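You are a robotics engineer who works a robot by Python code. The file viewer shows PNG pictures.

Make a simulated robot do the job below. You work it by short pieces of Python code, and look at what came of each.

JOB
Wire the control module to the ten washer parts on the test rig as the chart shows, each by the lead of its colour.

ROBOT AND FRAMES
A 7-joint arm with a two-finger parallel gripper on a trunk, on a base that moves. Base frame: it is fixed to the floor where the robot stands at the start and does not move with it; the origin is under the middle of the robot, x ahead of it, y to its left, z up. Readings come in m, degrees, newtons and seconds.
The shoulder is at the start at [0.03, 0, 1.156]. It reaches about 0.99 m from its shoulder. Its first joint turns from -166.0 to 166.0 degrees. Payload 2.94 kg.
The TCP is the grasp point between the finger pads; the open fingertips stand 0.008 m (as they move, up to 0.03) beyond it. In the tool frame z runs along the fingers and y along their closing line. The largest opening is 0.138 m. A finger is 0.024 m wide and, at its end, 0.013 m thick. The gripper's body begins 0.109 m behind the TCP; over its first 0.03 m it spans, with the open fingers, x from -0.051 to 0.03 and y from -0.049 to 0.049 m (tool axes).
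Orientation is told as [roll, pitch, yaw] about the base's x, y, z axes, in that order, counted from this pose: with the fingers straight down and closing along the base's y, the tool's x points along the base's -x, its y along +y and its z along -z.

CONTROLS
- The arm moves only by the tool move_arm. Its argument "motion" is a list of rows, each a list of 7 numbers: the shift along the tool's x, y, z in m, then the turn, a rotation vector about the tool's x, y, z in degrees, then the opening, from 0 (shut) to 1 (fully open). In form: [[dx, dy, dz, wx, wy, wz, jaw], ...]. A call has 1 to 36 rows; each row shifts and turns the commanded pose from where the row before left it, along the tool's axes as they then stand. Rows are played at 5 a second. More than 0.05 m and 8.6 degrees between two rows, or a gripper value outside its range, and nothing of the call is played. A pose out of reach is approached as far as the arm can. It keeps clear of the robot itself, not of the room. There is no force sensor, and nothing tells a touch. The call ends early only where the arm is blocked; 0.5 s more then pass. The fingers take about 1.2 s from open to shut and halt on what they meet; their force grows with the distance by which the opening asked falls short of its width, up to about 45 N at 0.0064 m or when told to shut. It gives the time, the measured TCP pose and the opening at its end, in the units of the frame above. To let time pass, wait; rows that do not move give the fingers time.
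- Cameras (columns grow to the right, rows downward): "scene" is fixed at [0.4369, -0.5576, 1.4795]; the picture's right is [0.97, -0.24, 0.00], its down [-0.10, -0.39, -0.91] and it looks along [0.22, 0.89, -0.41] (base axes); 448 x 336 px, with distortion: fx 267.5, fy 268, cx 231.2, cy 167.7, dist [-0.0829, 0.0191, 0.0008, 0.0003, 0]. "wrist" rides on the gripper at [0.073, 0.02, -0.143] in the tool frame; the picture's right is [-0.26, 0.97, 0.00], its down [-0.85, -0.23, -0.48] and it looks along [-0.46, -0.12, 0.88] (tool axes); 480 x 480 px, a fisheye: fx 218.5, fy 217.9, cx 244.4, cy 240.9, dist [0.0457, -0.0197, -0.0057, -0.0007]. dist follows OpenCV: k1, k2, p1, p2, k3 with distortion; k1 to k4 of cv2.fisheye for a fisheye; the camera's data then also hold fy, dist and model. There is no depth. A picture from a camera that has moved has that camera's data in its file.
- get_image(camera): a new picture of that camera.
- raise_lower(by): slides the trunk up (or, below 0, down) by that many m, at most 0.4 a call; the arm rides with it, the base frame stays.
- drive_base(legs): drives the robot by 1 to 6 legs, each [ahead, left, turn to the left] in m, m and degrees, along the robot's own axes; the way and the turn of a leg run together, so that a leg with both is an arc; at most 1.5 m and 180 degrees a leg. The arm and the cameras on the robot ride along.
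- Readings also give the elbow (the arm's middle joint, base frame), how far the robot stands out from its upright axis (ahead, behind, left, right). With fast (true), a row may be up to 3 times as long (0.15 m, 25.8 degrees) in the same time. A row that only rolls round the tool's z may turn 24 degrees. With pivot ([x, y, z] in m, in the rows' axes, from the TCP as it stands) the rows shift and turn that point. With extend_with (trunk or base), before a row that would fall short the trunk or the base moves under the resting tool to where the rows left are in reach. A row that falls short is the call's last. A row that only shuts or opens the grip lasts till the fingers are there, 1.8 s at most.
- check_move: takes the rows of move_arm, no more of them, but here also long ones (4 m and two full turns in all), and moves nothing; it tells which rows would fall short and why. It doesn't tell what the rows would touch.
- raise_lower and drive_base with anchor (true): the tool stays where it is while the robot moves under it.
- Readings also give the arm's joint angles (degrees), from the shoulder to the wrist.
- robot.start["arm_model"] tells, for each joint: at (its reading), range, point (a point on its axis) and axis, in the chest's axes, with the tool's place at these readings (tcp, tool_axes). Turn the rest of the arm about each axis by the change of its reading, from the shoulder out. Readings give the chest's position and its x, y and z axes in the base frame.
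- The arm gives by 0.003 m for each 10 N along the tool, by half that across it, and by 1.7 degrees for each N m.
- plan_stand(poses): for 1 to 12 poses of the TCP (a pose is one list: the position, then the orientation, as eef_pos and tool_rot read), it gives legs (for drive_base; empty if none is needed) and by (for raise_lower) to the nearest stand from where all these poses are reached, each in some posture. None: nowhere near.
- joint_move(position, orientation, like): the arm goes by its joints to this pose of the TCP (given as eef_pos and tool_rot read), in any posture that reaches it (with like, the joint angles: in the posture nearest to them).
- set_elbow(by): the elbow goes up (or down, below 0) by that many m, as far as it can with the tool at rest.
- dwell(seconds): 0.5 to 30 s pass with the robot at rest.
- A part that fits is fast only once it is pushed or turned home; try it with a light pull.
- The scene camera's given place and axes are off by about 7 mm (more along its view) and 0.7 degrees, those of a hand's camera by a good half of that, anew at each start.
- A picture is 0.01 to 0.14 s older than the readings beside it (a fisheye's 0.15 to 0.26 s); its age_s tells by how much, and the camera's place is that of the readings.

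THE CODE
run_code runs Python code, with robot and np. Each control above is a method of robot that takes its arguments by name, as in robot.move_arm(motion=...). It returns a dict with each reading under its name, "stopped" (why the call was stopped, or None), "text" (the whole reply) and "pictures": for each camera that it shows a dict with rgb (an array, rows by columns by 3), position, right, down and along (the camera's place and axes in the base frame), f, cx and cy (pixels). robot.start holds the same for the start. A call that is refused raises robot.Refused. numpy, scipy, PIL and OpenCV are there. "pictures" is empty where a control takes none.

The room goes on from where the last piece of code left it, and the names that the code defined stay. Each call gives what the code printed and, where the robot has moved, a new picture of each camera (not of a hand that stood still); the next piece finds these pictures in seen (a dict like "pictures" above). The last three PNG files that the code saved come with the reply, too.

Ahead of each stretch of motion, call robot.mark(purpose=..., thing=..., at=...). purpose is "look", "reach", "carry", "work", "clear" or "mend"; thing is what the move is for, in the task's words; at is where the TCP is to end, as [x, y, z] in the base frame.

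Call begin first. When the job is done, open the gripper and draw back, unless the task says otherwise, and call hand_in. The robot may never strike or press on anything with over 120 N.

Request:
begin()

```text
The code runs in /workdir/runs/start0.
time: 0.0
eef_pos: [0.3476, -0.0618, 1.4242]
tool_rot: [0.1, 0.0, 0.0]
opening: 0.1379
joint angles: [11.2, -2.1, 0.2, 67.2, 0.0, 114.9, -10.9]
elbow: [0.0508, -0.005, 1.5207]
trunk travel left (down, up): [-0.376, 0.078]
robot x, y, heading: [0.0028, 0.0005, -0.0]
stands out: [0.399, 0.283, 0.283, 0.283]
chest position: [-0.0, 0.0013, 1.1558]
chest axes: [[1.0, 0.0, 0.0], [0.0, 1.0, 0.0], [0.0, 0.0, 1.0]]
at 0 s; pictures: scene, wrist
```

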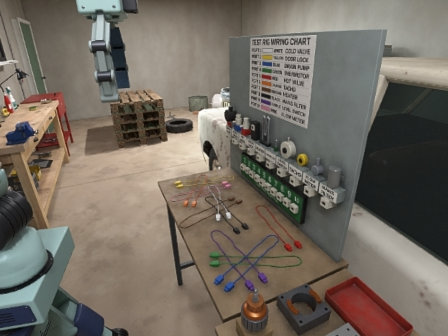

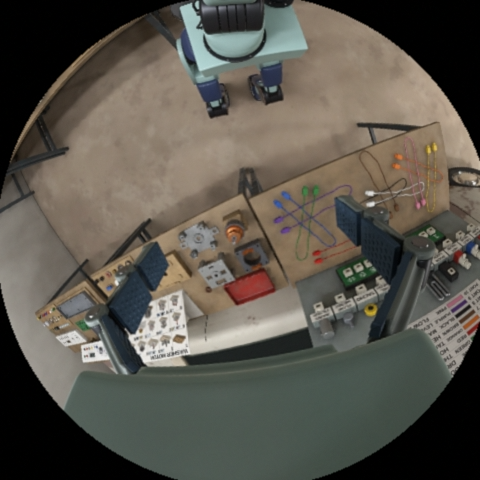

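```python
import cv2, json, os
from PIL import Image
s=robot.start
print({k:(v if k not in('pictures','text') else None) for k,v in s.items()})
for c,p in s['pictures'].items():
    print(c,{k:v for k,v in p.items() if k!='rgb'})
def save(rgb,name,scale=1,box=None):
    im=Image.fromarray(np.asarray(rgb).astype(np.uint8))
    if box: im=im.crop(box)
    if scale!=1: im=im.resize((int(im.width*scale),int(im.height*scale)),Image.LANCZOS)
    im.save(name)
save(s['pictures']['scene']['rgb'],'a.png',5,(150,25,360,320))
save(s['pictures']['wrist']['rgb'],'b.png',5,(240,110,480,400))
print(os.getcwd(),os.listdir('.'))
```

```text
{'stopped': None, 'text': None, 'time': 0.0, 'eef_pos': [0.3476, -0.0618, 1.4242], 'tool_rot': [0.1, 0.0, 0.0], 'opening': 0.1379, 'joint angles': [11.2, -2.1, 0.2, 67.2, 0.0, 114.9, -10.9], 'elbow': [0.0508, -0.005, 1.5207], 'trunk travel left (down, up)': [-0.376, 0.078], 'robot x, y, heading': [0.0028, 0.0005, -0.0], 'stands out': [0.399, 0.283, 0.283, 0.283], 'chest position': [-0.0, 0.0013, 1.1558], 'chest axes': [[1.0, 0.0, 0.0], [0.0, 1.0, 0.0], [0.0, 0.0, 1.0]], 'pictures': None, 'arm_model': {'at': [11.16, -2.07, 0.22, 67.17, 0.01, 114.9, -10.94], 'range': [[-164.0, 164.0], [-84.0, 118.0], [-147.0, 147.0], [2.0, 147.0], [-164.0, 164.0], [-115.0, 115.0], [-172.0, 172.0]], 'point': [[0.03, 0.0, -0.14], [0.03, 0.0, 0.0], [0.0262, 0.0008, 0.1079], [0.0508, -0.004, 0.361], [0.1364, -0.0205, 0.4392], [0.3484, -0.0615, 0.5394], [0.3484, -0.0615, 0.4694]], 'axis': [[0.0, 0.0, -1.0], [0.1936, 0.9811, 0.0], [-0.0354, 0.007, 0.9993], [0.1899, 0.9818, -0.0001], [0.8905, -0.1722, 0.421], [0.1898, 0.9818, 0.0], [0.0, 0.0, -1.0]], 'slides': [False, False, False, False, False, False, False], 'tcp': [0.3484, -0.0615, 0.2674], 'tool_axes': [[-1.0, 0.0, 0.0],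 [0.0, 1.0, 0.0], [0.0, 0.0, -1.0]]}}
scene {'position': array([ 0.4369, -0.5576,  1.4795]), 'right': array([ 0.9708, -0.2398,  0.    ]), 'down': array([-0.0973, -0.3939, -0.914 ]), 'along': array([ 0.2192,  0.8873, -0.4058]), 'f': 267.5, 'cx': 231.2, 'cy': 167.7, 'fy': 268.0, 'dist': array([-0.0829,  0.0191,  0.0008,  0.0003,  0.    ]), 'model': 'radial', 'age_s': 0.107}
wrist {'position': array([ 0.2747, -0.041 ,  1.566 ]), 'right': array([ 2.624e-01,  9.650e-01, -6.000e-04]), 'down': array([ 0.8489, -0.2305,  0.4757]), 'along': array([ 0.4589, -0.1253, -0.8796]), 'f': 218.5, 'cx': 244.4, 'cy': 240.9, 'fy': 217.9, 'dist': array([ 0.0457, -0.0197, -0.0057, -0.0007]), 'model': 'fisheye', 'age_s': 0.199}
/workdir/runs/start0 ['now.json', '.link', '.new', 'a.png', '.mark', '.shown', 'printed.txt', 'pics', 'b.png']
at 0 s; pictures: a.png, b.png
```

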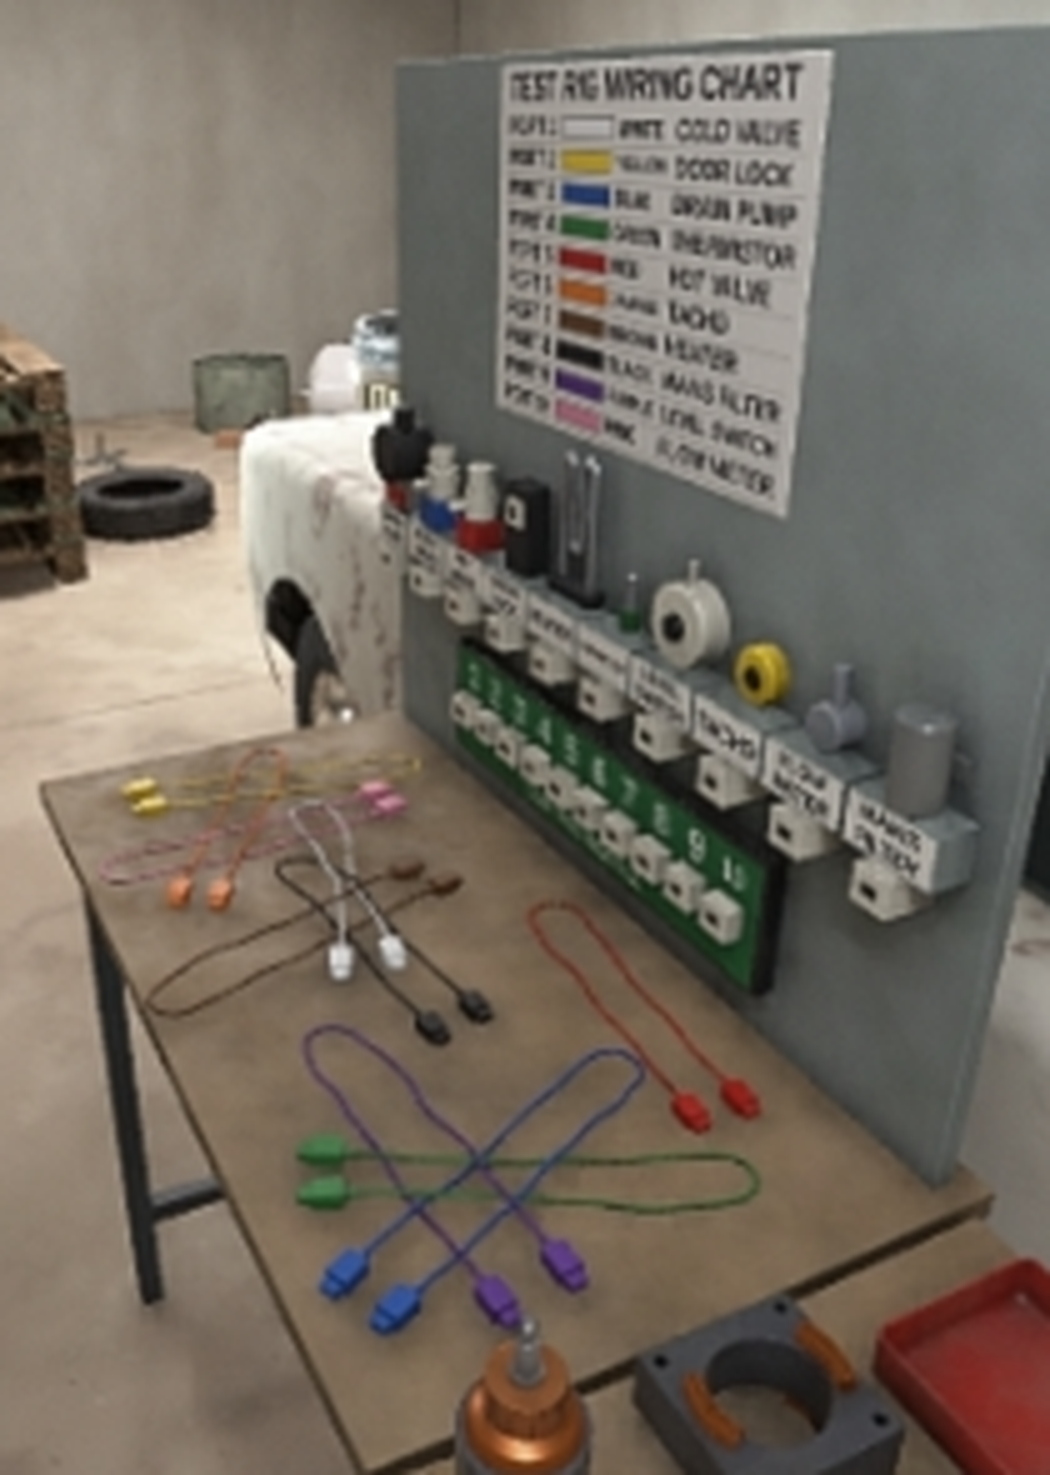

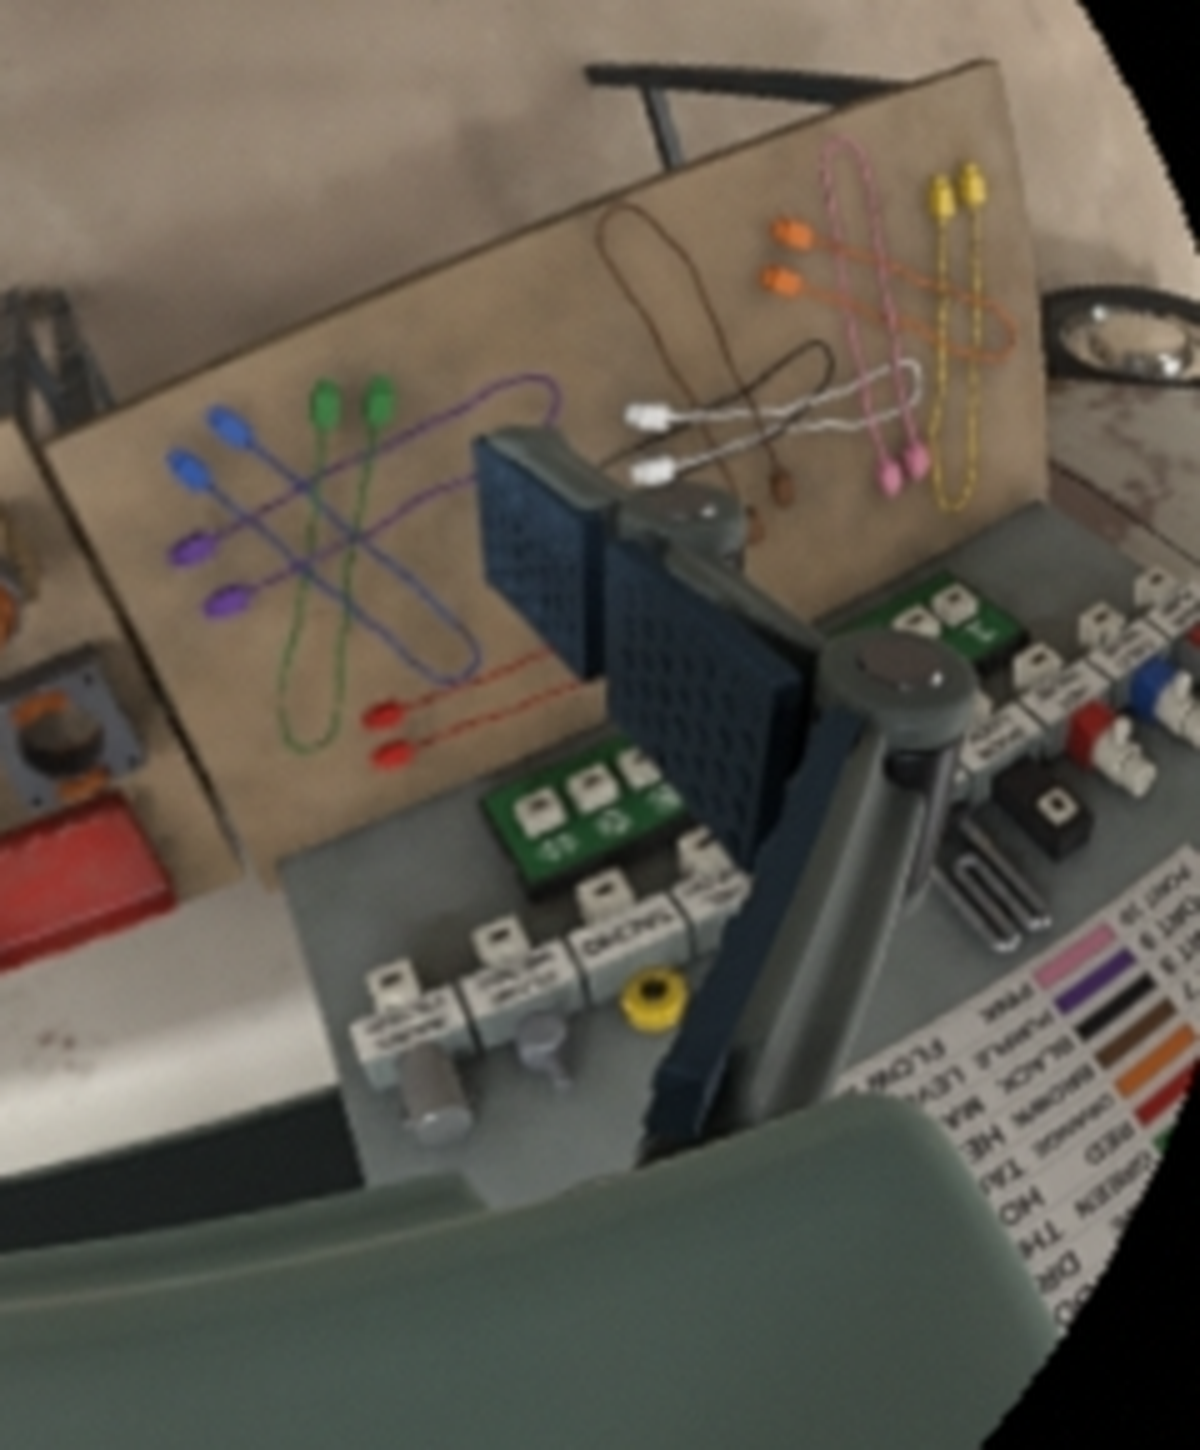

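```python
from scipy.spatial.transform import Rotation as Rot
from scipy.optimize import least_squares
np.set_printoptions(precision=4,suppress=True,linewidth=160)
def camR(p): return np.array([p['right'],p['down'],p['along']]).T
def KD(p): return np.array([[p['f'],0,p['cx']],[0,p['fy'],p['cy']],[0,0,1.]]),np.array(p['dist'],float)
def ray(p,uv):
    K,D=KD(p); uv=np.array(uv,float).reshape(-1,2)
    if p['model']=='fisheye':
        x=(uv[:,0]-p['cx'])/p['f']; y=(uv[:,1]-p['cy'])/p['fy']; td=np.hypot(x,y); t=td.copy()
        for i in range(30):
            t2=t*t; f=t*(1+D[0]*t2+D[1]*t2**2+D[2]*t2**3+D[3]*t2**4)-td
            df=1+3*D[0]*t2+5*D[1]*t2**2+7*D[2]*t2**3+9*D[3]*t2**4; t=t-f/df
        sc=np.sin(t)/np.maximum(td,1e-9); d=np.c_[x*sc,y*sc,np.cos(t)]
    else:
        n=cv2.undistortPoints(uv.reshape(-1,1,2),K,D).reshape(-1,2); d=np.c_[n,np.ones(len(n))]; d/=np.linalg.norm(d,axis=1)[:,None]
    return (d@camR(p).T).squeeze()
def proj(p,P):
    P=np.array(P,float); sh=P.shape[:-1]; c=(P.reshape(-1,3)-p['position'])@camR(p); K,D=KD(p)
    if p['model']=='fisheye':
        r=np.hypot(c[:,0],c[:,1]); t=np.arctan2(r,c[:,2]); t2=t*t
        td=t*(1+D[0]*t2+D[1]*t2**2+D[2]*t2**3+D[3]*t2**4); sc=td/np.maximum(r,1e-12)
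        x=c[:,0]*sc;y=c[:,1]*sc
    else:
        a=c[:,0]/c[:,2];b=c[:,1]/c[:,2];r2=a*a+b*b;k=1+D[0]*r2+D[1]*r2*r2+D[4]*r2**3
        x=a*k+2*D[2]*a*b+D[3]*(r2+2*a*a); y=b*k+D[2]*(r2+2*b*b)+2*D[3]*a*b
    return np.c_[x*p['f']+p['cx'],y*p['fy']+p['cy']].reshape(sh+(2,))
def tri(obs):
    A=np.zeros((3,3));b=np.zeros(3)
    for p,uv in obs:
        d=ray(p,uv);M=np.eye(3)-np.outer(d,d);A+=M;b+=M@p['position']
    X=np.linalg.solve(A,b)
    return X,[np.round(proj(p,X)-np.array(uv),1) for p,uv in obs]
def onplane(p,uv,z=None,n=None,o=None):
    if z is not None: n=np.array([0,0,1.]);o=np.array([0,0,z])
    d=ray(p,uv); t=((o-p['position'])@n)/(d@n)
    return p['position']+(d.T*t).T
S0=s['pictures']['scene'];W0=s['pictures']['wrist']
A=lambda x,y:(150+(x+.5)/5-.5,25+(y+.5)/5-.5)
B=lambda x,y:(240+(x+.5)/5-.5,110+(y+.5)/5-.5)
pts={'tabFarFront':((42,783),(993,62)),'green1':((322,1150),(379,402)),'green2':((322,1193),(325,404)),'blue1':((346,1272),(230,427)),'blue2':((396,1308),(188,470)),
'purp1':((497,1300),(193,549)),'purp2':((563,1262),(228,600)),'red1':((691,1111),(384,714)),'red2':((739,1097),(391,753)),'wh1':((341,961),(650,416)),'wh2':((392,951),(655,470)),
'or1':((179,892),(793,235)),'or2':((220,893),(783,281)),'ye1':((139,789),(972,185)),'ye2':((150,805),(942,197)),'pk1':((378,793),(916,460)),'pk2':((389,804),(890,476)),'br1':((405,872),(782,488)),
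'port10':((709,919),(534,818)),'port9':((672,887),(589,793)),'port1':((458,710),(951,606)),'mains':((869,891),(391,986)),'flow':((786,826),(498,941)),'tacho':((713,772),(602,894)),'boardNear':((935,1188),(282,862)),'boardFar':((405,716),(1035,503))}
for k,(a,b) in pts.items():
    print(k,*tri([(S0,A(*a)),(W0,B(*b))]))
r=robot.get_image(camera='scene'); print(r.keys()); S1=r['pictures']['scene']
print(np.std(S1['rgb'].astype(float)-S0['rgb']))
r=robot.get_image(camera='wrist'); W1=r['pictures']['wrist']
print(np.std(W1['rgb'].astype(float)-W0['rgb']), r['text'])
```

```text
tabFarFront [0.3456 0.7828 0.8243] [array([-2.7,  1.3]), array([1.5, 3.5])]
green1 [0.541  0.1564 0.8231] [array([-3. ,  1.9]), array([1.4, 3.1])]
green2 [0.5335 0.1167 0.8223] [array([-3.1,  2. ]), array([1.4, 3. ])]
blue1 [0.5349 0.0457 0.8219] [array([-3.4,  2.2]), array([1.5, 3.2])]
blue2 [0.5587 0.0093 0.8234] [array([-3.4,  2.3]), array([1.4, 3.1])]
purp1 [0.6203 0.0001 0.8234] [array([-3.2,  2.4]), array([1.3, 2.9])]
purp2 [0.6691 0.018  0.8238] [array([-3.1,  2.5]), array([1.3, 3. ])]
red1 [0.807  0.128  0.8236] [array([-2.6,  2.4]), array([1.1, 2.9])]
red2 [0.8458 0.1297 0.8267] [array([-2.5,  2.4]), array([1. , 2.8])]
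wh1 [0.5986 0.3776 0.8235] [array([-2.5,  1.8]), array([1.3, 3.1])]
wh2 [0.6441 0.3799 0.8246] [array([-2.3,  1.8]), array([1.2, 2.9])]
or1 [0.4741 0.5244 0.8232] [array([-2.4,  1.5]), array([1.3, 3. ])]
or2 [0.5104 0.5116 0.8238] [array([-2.5,  1.6]), array([1.4, 3.2])]
ye1 [0.4498 0.7369 0.827 ] [array([-2.2,  1.4]), array([1.3, 3. ])]
ye2 [0.4583 0.6956 0.8276] [array([-2.4,  1.5]), array([1.4, 3.2])]
pk1 [0.6967 0.6754 0.8198] [array([-2.2,  1.9]), array([1.3, 3.2])]
pk2 [0.7002 0.6344 0.828 ] [array([-2.1,  1.8]), array([1.2, 3. ])]
br1 [0.6885 0.5119 0.8205] [array([-2. ,  1.7]), array([1.1, 2.7])]
port10 [0.8583 0.2172 0.9283] [array([-1. ,  1.2]), array([0.5, 1.4])]
port9 [0.8488 0.2652 0.9289] [array([-1.1,  1.3]), array([0.6, 1.5])]
port1 [0.7759 0.6327 0.9283] [array([-1.4,  1.5]), array([0.9, 2.2])]
mains [0.885  0.0662 1.0373] [array([-1.3,  1.6]), array([0.5, 1.7])]
flow [0.8679 0.1471 1.0406] [array([-1.8,  2.1]), array([0.8, 2.5])]
tacho [0.8502 0.2269 1.0433] [array([-2.1,  2.4]), array([1., 3.])]
boardNear [0.9435 0.0217 0.8151] [array([-2.2,  2.2]), array([0.7, 2.2])]
boardFar [0.774  0.8634 0.82  ] [array([-1.6,  1.6]), array([1. , 2.6])]
dict_keys(['stopped', 'text', 'taken', 'pictures'])
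1.0844834281560427
2.2172544532369725 taken
at 0 s; pictures: none, as the robot has not moved
```

```python
def adj(p,x):
    q=dict(p); R=camR(p)@Rot.from_rotvec(x[:3]).as_matrix(); q['position']=p['position']+camR(p)@x[3:6]
    q['right'],q['down'],q['along']=R.T; return q
keys=[k for k in pts if k not in('port10','port9','port1','mains','flow','tacho','boardNear','boardFar')]
def res(x):
    Sa=adj(S0,x[:6]);Wa=adj(W0,x[6:12]);r=[]
    for k in keys:
        a,b=pts[k];X,_=tri([(Sa,A(*a)),(Wa,B(*b))]);r+=list(proj(Sa,X)-A(*a))+list(proj(Wa,X)-B(*b))
        if k!='tabFarFront': r.append((X[2]-x[12])/0.004)
    return np.r_[np.array(r)/.4,x[:3]/.008,x[3:6]/.005,x[6:9]/.005,x[9:12]/.003]
o=least_squares(res,np.r_[np.zeros(12),.823]);print(o.x,o.cost)
xS=o.x[:6];xW=o.x[6:12]
Sa=adj(S0,xS);Wa=adj(W0,xW)
ang=np.radians(11.4);RG=Rot.from_euler('z',ang).as_matrix()  # rig->base
for k,(a,b) in pts.items(): print(k,tri([(Sa,A(*a)),(Wa,B(*b))])[0]@RG)
def ortho(p,z,u0=.45,u1=.97,v0=-.22,v1=.75,res=.0008):
    us=np.arange(u1,u0,-res);vs=np.arange(v1,v0,-res);V,U=np.meshgrid(vs,us)
    P=np.stack([U,V,np.full_like(U,z)],-1)@RG.T;m=proj(p,P).astype(np.float32)
    im=cv2.remap(np.ascontiguousarray(p['rgb']),m[...,0],m[...,1],cv2.INTER_CUBIC)
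    st=.05 if res>.0004 else .02
    for u in np.arange(np.ceil(u0/st)*st,u1,st):
        y=int(round((u1-u)/res));cv2.line(im,(0,y),(8,y),(0,255,255),1);cv2.putText(im,'%.2f'%u,(10,y+4),0,.4,(0,255,255),1)
    for v in np.arange(np.ceil(v0/st)*st,v1,st):
        x=int(round((v1-v)/res));cv2.line(im,(x,0),(x,8),(0,255,255),1);cv2.putText(im,'%.2f'%v,(x-14,22),0,.4,(0,255,255),1)
    return im
save(np.vstack([ortho(Sa,o.x[12]),ortho(Wa,o.x[12])]),'a.png')
```

```text
[-0.0096 -0.0089  0.007  -0.007   0.0009 -0.0026 -0.0011  0.0035 -0.0003  0.0011  0.0021  0.0013  0.8182] 18.738115088810794
tabFarFront [0.4856 0.7106 0.8135]
green1 [0.5543 0.0487 0.8181]
green2 [0.5393 0.0111 0.8173]
blue1 [ 0.5269 -0.0588  0.8169]
blue2 [ 0.5432 -0.0993  0.8183]
purp1 [ 0.6021 -0.1202  0.8181]
purp2 [ 0.6536 -0.1121  0.8183]
red1 [ 0.8103 -0.0308  0.8179]
red2 [ 0.8487 -0.0367  0.8209]
wh1 [0.6538 0.2547 0.8183]
wh2 [0.6988 0.2479 0.8196]
or1 [0.5605 0.4246 0.817 ]
or2 [0.5936 0.4047 0.8177]
ye1 [0.5786 0.6404 0.8192]
ye2 [0.5788 0.5979 0.8199]
pk1 [0.8082 0.5284 0.8136]
pk2 [0.8033 0.4868 0.8224]
br1 [0.7677 0.3684 0.8155]
port10 [0.876  0.0454 0.9252]
port9 [0.8758 0.0941 0.9259]
port1 [0.8751 0.4669 0.9254]
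mains [ 0.8738 -0.1071  1.034 ]
flow [ 0.8723 -0.0247  1.0375]
tacho [0.8703 0.0565 1.0403]
boardNear [ 0.9243 -0.1616  0.8084]
boardFar [0.9199 0.6966 0.8141]
at 0 s; pictures: a.png
```

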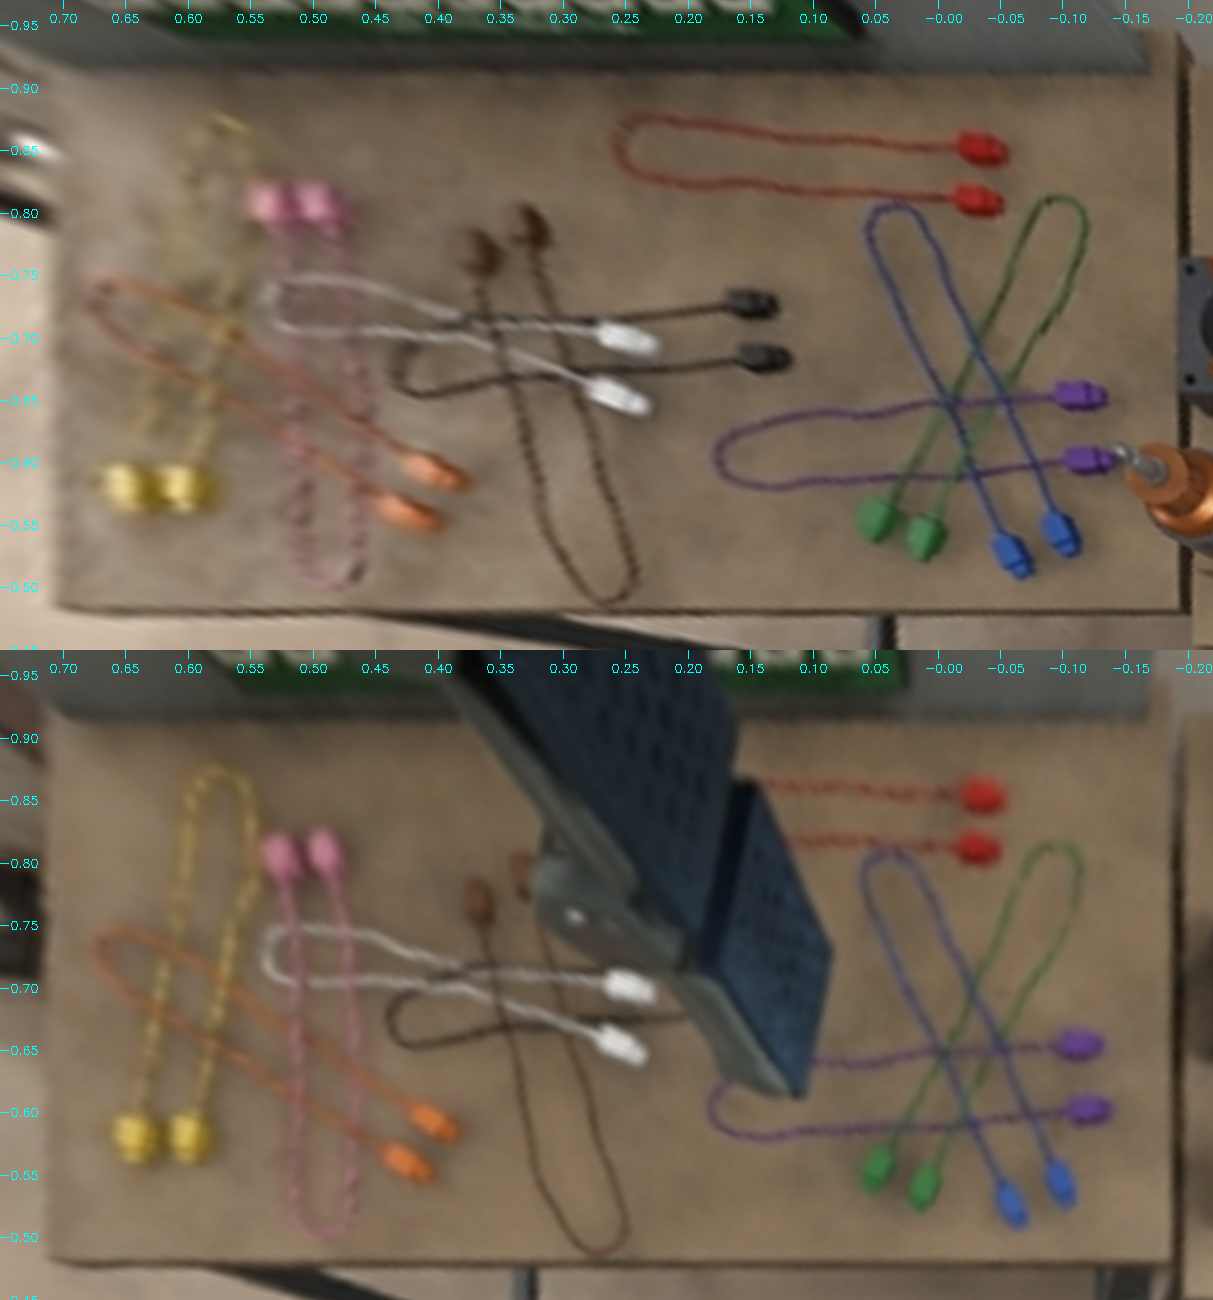

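```python
AM=s['arm_model'];q0=np.array(AM['at']);JP=np.array(AM['point']);JA=np.array(AM['axis']);JA/=np.linalg.norm(JA,axis=1)[:,None];JR=np.array(AM['range'])
def fk(q,allp=False):
    R=np.eye(3);t=np.zeros(3);ps=[]
    for i in range(7):
        ps.append(R@JP[i]+t)
        Ri=Rot.from_rotvec(JA[i]*np.radians(q[i]-q0[i])).as_matrix()
        t=t+R@(JP[i]-Ri@JP[i]);R=R@Ri
    p=R@np.array(AM['tcp'])+t;Rt=R@np.array(AM['tool_axes']).T
    return (p,Rt,ps) if allp else (p,Rt)
def toolR(psi,th):  # in rig frame
    psi=np.radians(psi);th=np.radians(th);n=np.array([np.cos(psi),np.sin(psi),0]);l=np.array([-n[1],n[0],0]);z=np.sin(th)*n-np.cos(th)*np.array([0,0,1.])
    return np.array([np.cross(l,z),l,z]).T
def ik(p,R,qi,w=.0003):
    def f(q):
        a,b=fk(q);return np.r_[(a-p),.3*Rot.from_matrix(b@R.T).as_rotvec(),w*np.radians(q-qi)]
    o=least_squares(f,np.clip(qi,JR[:,0]+4,JR[:,1]-4),bounds=(JR[:,0]+3,JR[:,1]-3));return o.x,np.linalg.norm(o.fun[:6])
plugs0={'white':[(.654,.255,-112),(.699,.248,-102)],'black':[(.683,.138,-88),(.726,.15,-87)],'red':[(.81,-.031,-94),(.849,-.037,-94)],'purple':[(.602,-.12,-88),(.654,-.112,-90)],
'blue':[(.527,-.059,-155),(.543,-.099,-160)],'green':[(.554,.049,-205),(.539,.011,-203)],'orange':[(.56,.425,-118),(.594,.405,-120)],'yellow':[(.579,.64,175),(.579,.598,172)],'pink':[(.808,.528,5),(.803,.487,8)],'brown':[(.768,.368,10),(.788,.328,15)]}
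for st in [(.16,.25,1.2)]:
  print(st)
  for k,v in plugs0.items():
    u,vv,psi=v[0];R=toolR(psi,45);p=np.array([u,vv,.82])-.02*R[:,2]-np.array(st)
    q,e=ik(p,R,np.array([0,30,0,70,0,70,np.clip(-psi,-160,160)]));print(k,q.round(0),round(e,4),fk(q,1)[2][3]+st)
  for vv,z in[(-.11,1.04),(.04,.925),(.25,.925),(.47,.925),(.62,1.04)]:
    R=toolR(0,45);p=np.array([.865,vv,z])-.02*R[:,2]-np.array(st)
    q,e=ik(p,R,np.array([0,30,0,70,0,30,0]));print(vv,z,q.round(0),round(e,4),fk(q,1)[2][3]+st)
```

```text
(0.16, 0.25, 1.2)
white [-29.  71. -15.  76. -19.  68. 145.] 0.0 [0.4995 0.4145 1.289 ]
black [-37.  69. -34.  96. -20.  35. 125.] 0.0 [0.4796 0.441  1.3019]
red [ -5.  81. -25.  55. -25.  52. 111.] 0.0 [0.5502 0.2663 1.227 ]
purple [-17.  75. -47. 109.  -1.   3.  91.] 0.0 [0.535  0.3304 1.2725]
blue [ 13.  70. -15.  78. -19.  67. 145.] 0.0 [0.5278 0.161  1.2936]
green [ 18.  77. -18.  61.  14.  89. 169.] 0.0 [0.5262 0.1269 1.2506]
orange [-42.  71.  -8.  73. -11.  78. 161.] 0.0 [0.4542 0.4819 1.285 ]
yellow [ -30.   99.   15.   11.   11.  106. -142.] 0.0071 [0.488  0.4359 1.1139]
pink [-45.  63. -16.  98.  33. -21.   2.] 0.0 [0.4344 0.4803 1.3341]
brown [ -9.  56.   4. 119.   5. -40.  -5.] 0.0 [0.5042 0.3009 1.3715]
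-0.11 1.04 [ 60.  53.  38.  79.   1.  20. -46.] 0.0 [ 0.3589 -0.0025  1.3961]
0.04 0.925 [ 43.  53.  26.  98. -24.  -8.  -9.] 0.0 [0.423  0.0514 1.3924]
0.25 0.925 [ -0.  45.   0. 108.   0. -18.  -0.] 0.0 [0.4702 0.25   1.4285]
0.47 0.925 [-45.  54. -27.  97.  24.  -7.  11.] 0.0 [0.4184 0.4578 1.3882]
0.62 1.04 [-60.  54. -37.  77.  -2.  21.  47.] 0.0 [0.3598 0.505  1.3921]
at 0 s; pictures: none, as the robot has not moved
```

```python
LOG=[]   # all wrist/scene shots
def u8(p): p['rgb']=np.ascontiguousarray(np.asarray(p['rgb']).astype(np.uint8)); return p
def state(r):
    global last; last=r
    print('t',r['time'],'stop',r['stopped'],'rig',(np.array(r['eef_pos'])@RG).round(4),'rot',r['tool_rot'],'op',r['opening'],'q',r['joint angles'])
def shot(tag=''):
    p=u8(robot.get_image(camera='wrist')['pictures']['wrist']);p['tag']=tag;p['read']={k:last[k] for k in('eef_pos','tool_rot','opening','joint angles','time')}
    LOG.append(p);return p
def sshot(): return u8(robot.get_image(camera='scene')['pictures']['scene'])
last=s;W1=u8(W1);W1['read']={k:s[k] for k in('eef_pos','tool_rot','opening','joint angles','time')};W1['tag']='start';LOG.append(W1)
def leg(dx,dy,dth):
    t=np.radians(dth)
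    V=np.eye(2) if abs(t)<1e-6 else np.array([[np.sin(t),-(1-np.cos(t))],[1-np.cos(t),np.sin(t)]])/t
    a=np.linalg.solve(V,[dx,dy]);return [float(a[0]),float(a[1]),float(dth)]
tg=RG@np.array([.17,.25,0])
robot.mark(purpose='reach',thing='test rig and leads',at=[float(tg[0]+.353),float(tg[1]+.008),1.424])
r=robot.drive_base(legs=[leg(tg[0],tg[1],11.4)]);print(r['text']);state(r)
p=shot('stand');print({k:v for k,v in p.items() if k!='rgb'})
save(p['rgb'],'a.png',2.5)
```

```text
time: 3.0
eef_pos: [0.4684, 0.2871, 1.4231]
tool_rot: [0.0, 0.0, 11.5]
opening: 0.1379
joint angles: [11.2, -2.1, 0.2, 67.2, 0.0, 114.9, -10.9]
elbow: [0.167, 0.2848, 1.5158]
trunk travel left (down, up): [-0.376, 0.078]
robot x, y, heading: [0.1199, 0.282, 11.5]
stands out: [0.399, 0.283, 0.283, 0.283]
chest position: [0.1154, 0.2769, 1.1554]
chest axes: [[0.9799, 0.1997, 0.0002], [-0.1997, 0.9799, 0.0004], [-0.0001, -0.0004, 1.0]]
t 3.0 stop None rig [0.5159 0.1889 1.4231] rot [0.0, 0.0, 11.5] op 0.1379 q [11.2, -2.1, 0.2, 67.2, 0.0, 114.9, -10.9]
{'position': array([0.3944, 0.2918, 1.5655]), 'right': array([0.0632, 0.9981, 0.0023]), 'down': array([ 0.8785, -0.0567,  0.4745]), 'along': array([ 0.4736, -0.028 , -0.8803]), 'f': 218.5, 'cx': 244.4, 'cy': 240.9, 'fy': 217.9, 'dist': array([ 0.0457, -0.0197, -0.0057, -0.0007]), 'model': 'fisheye', 'age_s': 0.205, 'tag': 'stand', 'read': {'eef_pos': [0.4684, 0.2871, 1.4231], 'tool_rot': [0.0, 0.0, 11.5], 'opening': 0.1379, 'joint angles': [11.2, -2.1, 0.2, 67.2, 0.0, 114.9, -10.9], 'time': 3.0}}
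at 3 s; pictures: scene, wrist, a.png
```

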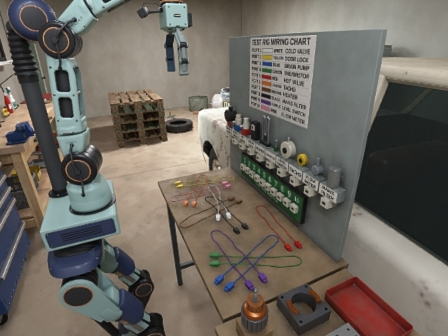

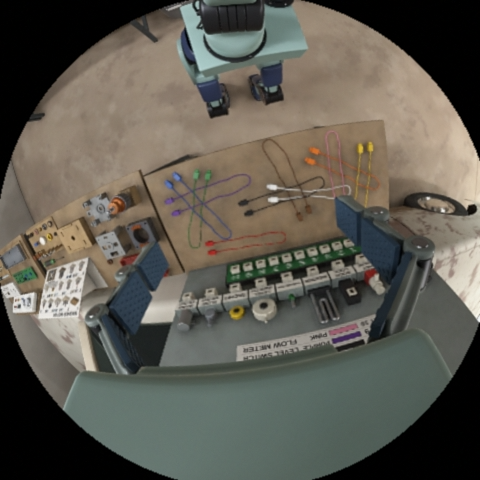

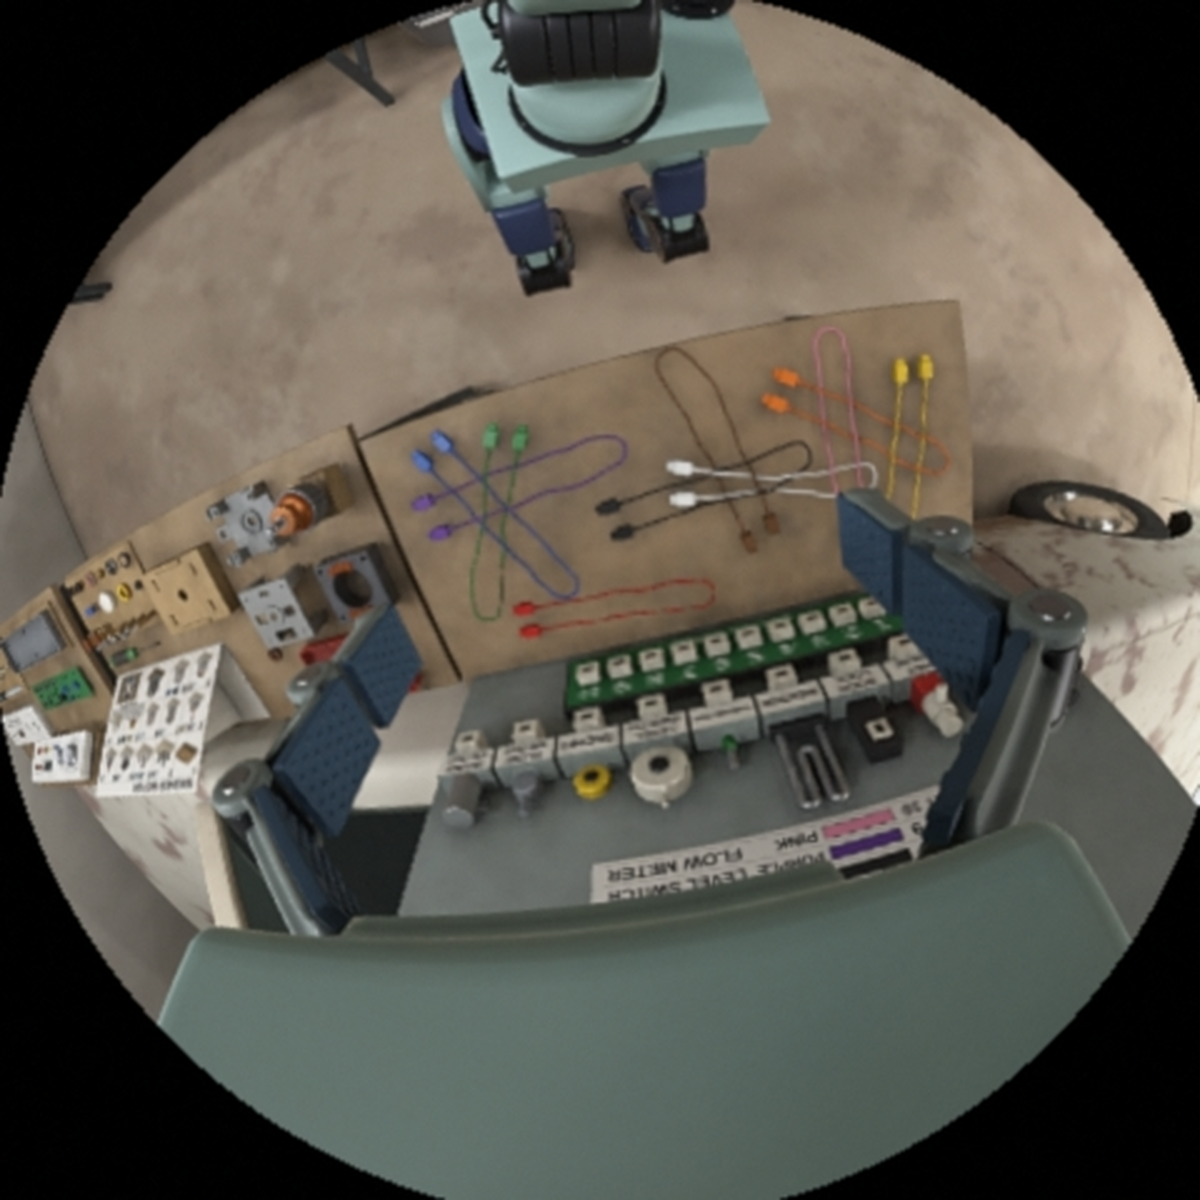

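```python
from scipy.interpolate import PchipInterpolator
def toolR3(psi,th,ro=0):   # heading, tilt, roll about the heading axis (rig frame)
    n=np.array([np.cos(np.radians(psi)),np.sin(np.radians(psi)),0])
    return Rot.from_rotvec(n*np.radians(ro)).as_matrix()@toolR(psi,th)
R00=np.diag([-1.,1,-1])
def readR(rot): return RG.T@Rot.from_euler('xyz',rot,degrees=True).as_matrix()@R00
# state vector: u,v,z,psi,th,roll,opening(m)
C=np.r_[np.array(last['eef_pos'])@RG,0.12,0,0,0.138]
def plan(wps,vmax=.04,wmax=7.5,start=None,ease=True):
    W=np.array([C if start is None else start]+[np.array(w,float) for w in wps])
    d=np.diff(W,axis=0);c=np.maximum(np.linalg.norm(d[:,:3],axis=1)/vmax,np.linalg.norm(d[:,3:6],axis=1)/wmax);c=np.maximum(c,.05)
    f=PchipInterpolator(np.r_[0,np.cumsum(c)],W);ss=np.linspace(0,c.sum(),600);D=f(ss);dd=np.diff(D,axis=0)
    cc=np.r_[0,np.cumsum(np.maximum(np.maximum(np.linalg.norm(dd[:,:3],axis=1)/vmax,np.linalg.norm(dd[:,3:6],axis=1)/wmax),1e-7))];L=cc[-1]
    n=int(np.ceil(L+(1 if ease and L>1.5 else 0)));n=max(n,1)
    w=np.ones(n)
    if ease and n>=3: w[0]=w[-1]=.5
    return np.array([f(np.interp(x,cc,ss)) for x in np.cumsum(w)/w.sum()*L])
def torows(P,start=None):
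    a=C if start is None else start;rows=[]
    for b in P:
        Ra=toolR3(*a[3:6]);Rb=toolR3(*b[3:6])
        rows.append([float(x) for x in np.r_[Ra.T@(b[:3]-a[:3]),Rot.from_matrix(Ra.T@Rb).as_rotvec(degrees=True),np.clip(b[6]/.138,0,1)]]);a=b
    return rows
def err():
    return ((np.array(last['eef_pos'])@RG-C[:3])*1000).round(1),Rot.from_matrix(readR(last['tool_rot'])@toolR3(*C[3:6]).T).as_rotvec(degrees=True).round(2)
def play(P,**kw):
    global C
    for i in range(0,len(P),36):
        Q=P[i:i+36];r=robot.move_arm(motion=torows(Q),**kw);C=np.array(Q[-1]);state(r)
        print('   err mm,deg',*err())
        if r['stopped']: print(r['text']);break
    return r
def go(wps,**kw):
    ex={k:kw.pop(k) for k in('extend_with',) if k in kw}
    return play(plan(wps,**kw),**ex)
def chk(wps,**kw):
    P=plan(wps,**kw);r=robot.check_move(motion=torows(P[:36]));print(len(P),r['text']);return r
def mark(pu,th,w): robot.mark(purpose=pu,thing=th,at=[float(x) for x in RG@np.array(w[:3])])
w=[.60,.27,1.04,0,30,0,.138]
chk([w])
mark('reach','white lead',w)
r=go([w]);p=shot('over');p['C']=C.copy()
save(p['rgb'],'a.png',3)
```

```text
12 every row is in reach
t 6.2 stop None rig [0.6016 0.2706 1.0403] rot [0.1, -30.1, 11.2] op 0.1379 q [-1.3, -3.5, 3.0, 142.5, -10.6, 11.3, 14.5]
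   err mm,deg [1.6 0.6 0.3] [ 0.09 -0.1  -0.15]
at 6 s; pictures: scene, wrist, a.png
```

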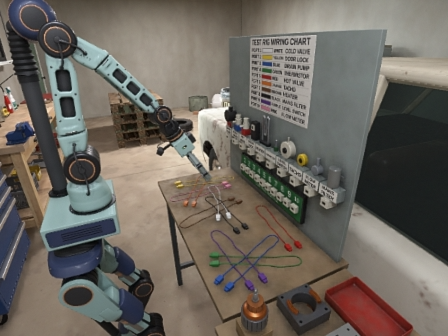

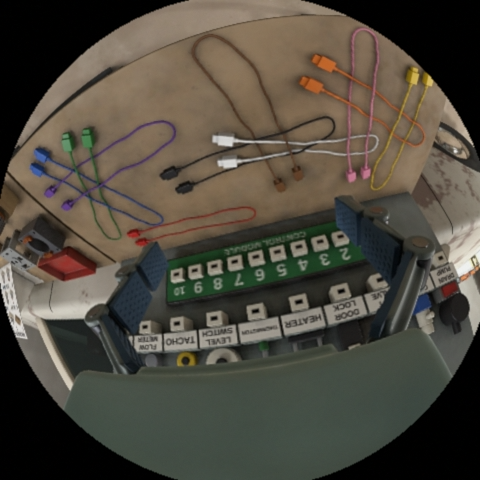

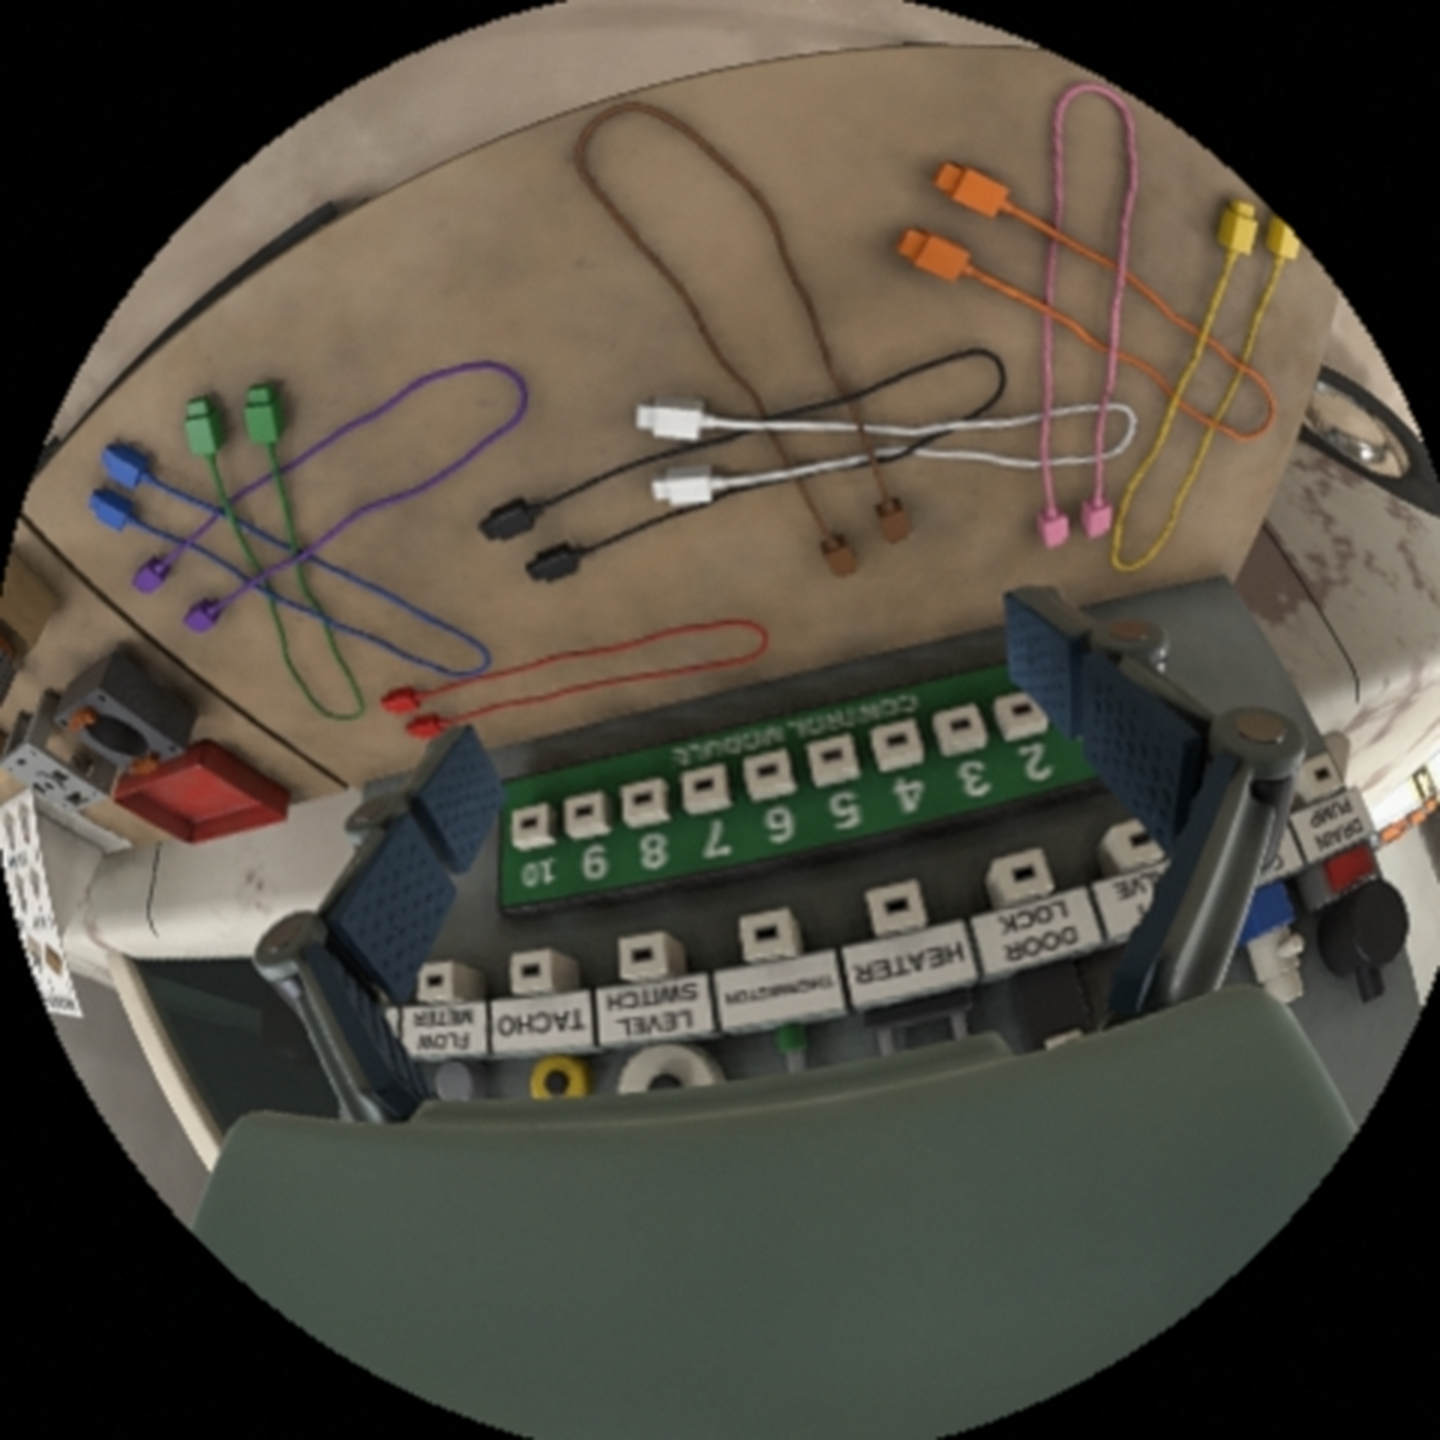

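```python
def shotN(tag='',n=4):
    p=shot(tag);acc=p['rgb'].astype(np.float32)
    for i in range(n-1): acc+=robot.get_image(camera='wrist')['pictures']['wrist']['rgb']
    p['rgb']=np.clip(acc/n+.5,0,255).astype(np.uint8);p['f32']=acc/n;p['C']=C.copy();return p
LOG.pop();p=shotN('over',8);P2=p
def rigcam(p):
    q=dict(p)
    for k in('position','right','down','along'): q[k]=np.array(p[k])@RG
    return q
def vcam(q,X,half,N=600,up=(0,0,1)):
    d=np.array(X)-q['position'];L=np.linalg.norm(d);d/=L;rr=np.cross(d,up);rr/=np.linalg.norm(rr);dn=np.cross(d,rr)
    return dict(position=q['position'],right=rr,down=dn,along=d,f=N/2*L/half,fy=N/2*L/half,cx=(N-1)/2,cy=(N-1)/2,dist=np.zeros(5),model='radial',N=N)
def view(q,X,half,N=600,up=(0,0,1),gam=1):
    v=vcam(q,X,half,N,up);xs,ys=np.meshgrid(np.arange(N),np.arange(N))
    D=np.stack([(xs-v['cx'])/v['f'],(ys-v['cy'])/v['f'],np.ones_like(xs)],-1)@camR(v).T
    m=proj(q,q['position']+D).astype(np.float32)
    im=cv2.remap(q.get('f32',q['rgb']).astype(np.float32),m[...,0],m[...,1],cv2.INTER_LANCZOS4)
    v['rgb']=(np.clip(im/255,0,1)**gam*255).astype(np.uint8);return v
q=rigcam(p)
U=(1,0,0)
ims=[view(q,X,h,500,up)['rgb'] for X,h,up in[((.575,.42,.818),.05,U),((.675,.25,.818),.05,U),((.70,.34,.818),.07,U),((.69,.53,.818),.1,U),((.62,-.02,.818),.08,U),((.78,.35,.818),.05,U),((.875,.25,.925),.06,(0,0,1)),((.875,.26,1.04),.07,(0,0,1)),((.58,.62,.818),.05,U)]]
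save(np.vstack([np.hstack(ims[i:i+3]) for i in(0,3,6)]),'a.png')
```

```text
at 6 s; pictures: a.png
```

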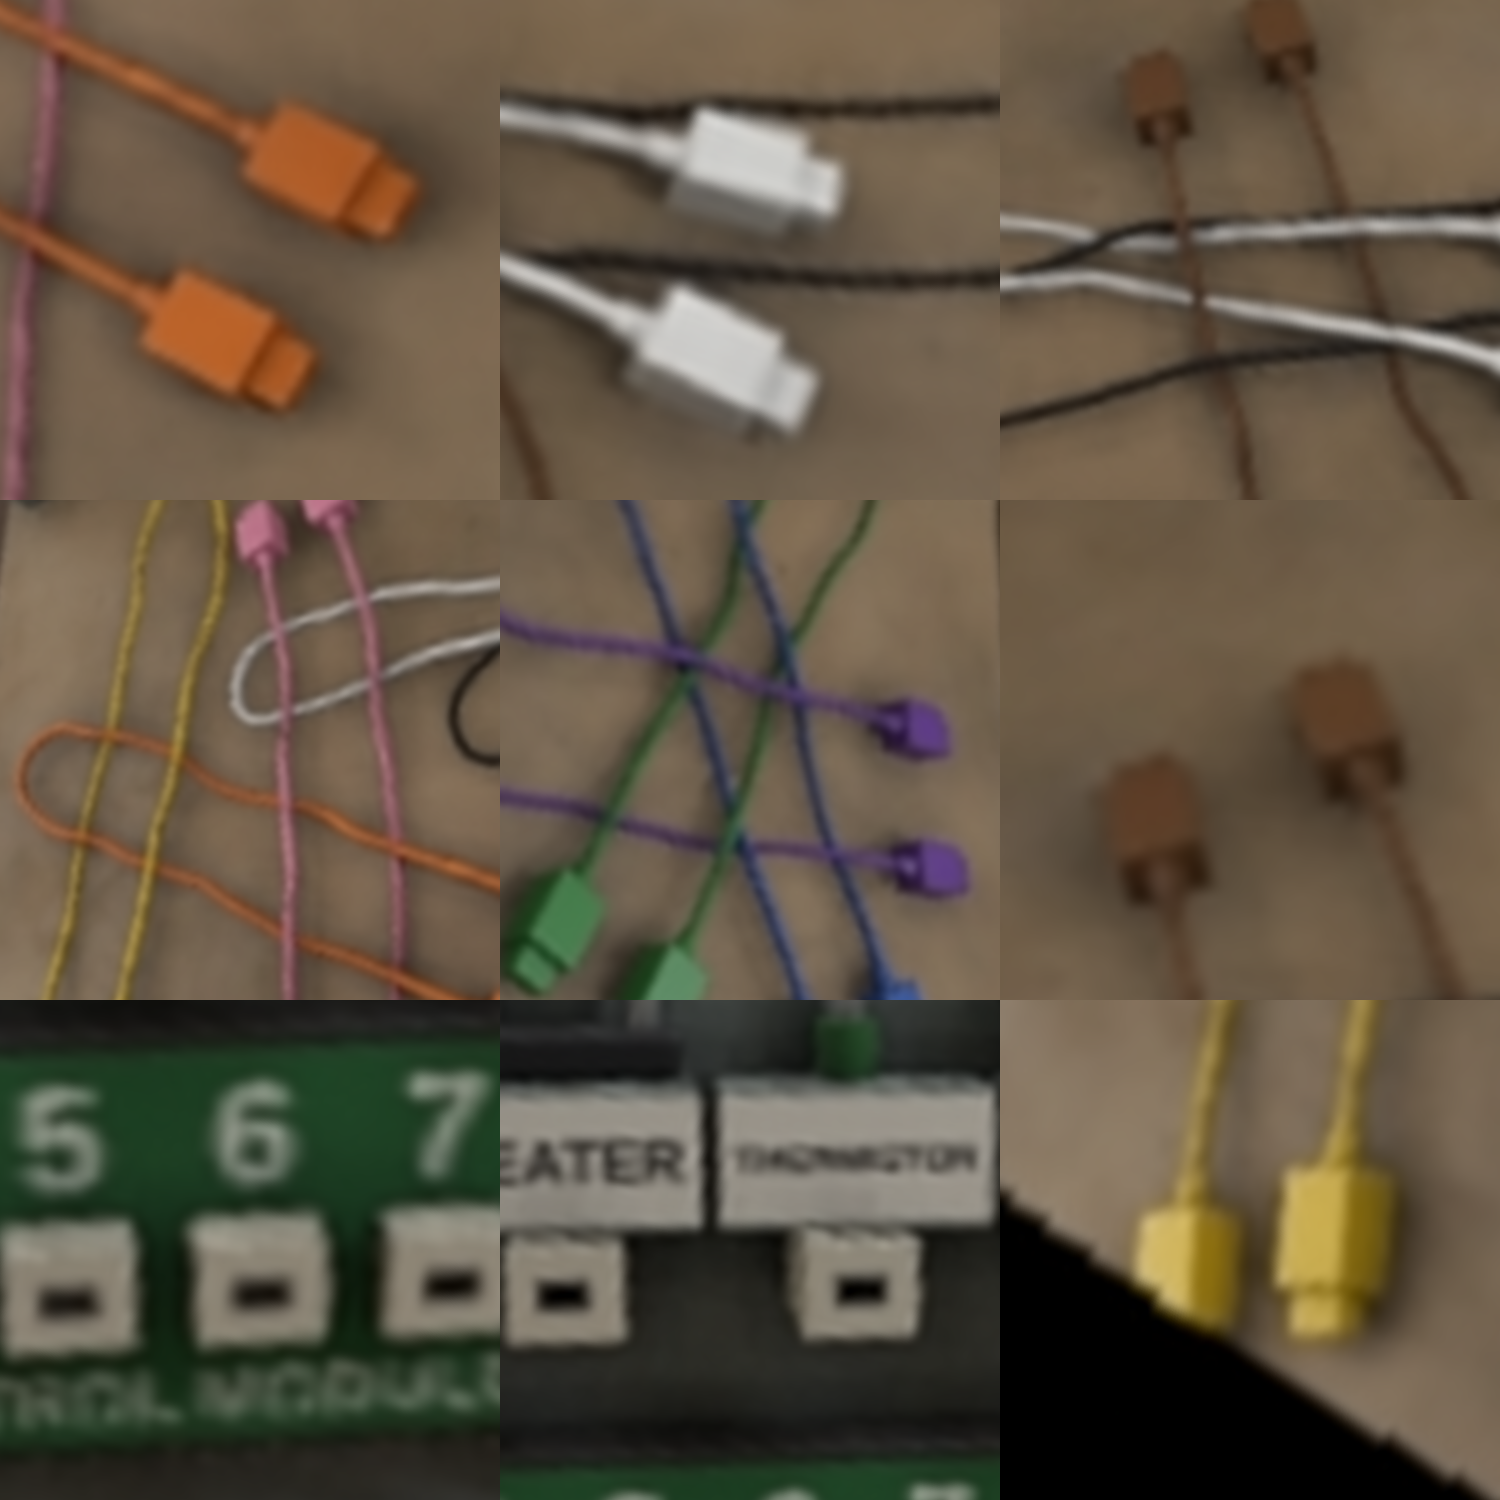

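```python
save(sshot()['rgb'],'b.png',7,(110,80,240,200))
w1=[.73,.17,.96,-42,45,0,.07];w2=[.80,.035,.905,-87,45,0,.03]
chk([w1,w2,[.81,-.01,.835,-87,45,0,.03]])
mark('reach','red lead, first plug',w1)
r=go([w1]);P3=p=shotN('mid',6)
save(p['rgb'],'a.png',3)
```

```text
16 every row is in reach
t 8.2 stop None rig [0.7307 0.1699 0.9608] rot [0.3, -45.0, -31.1] op 0.0699 q [-4.9, 29.7, 2.5, 124.2, -101.4, 34.1, 142.4]
   err mm,deg [ 0.7 -0.1  0.8] [ 0.16 -0.14 -0.29]
at 8 s; pictures: scene, wrist, b.png, a.png
```

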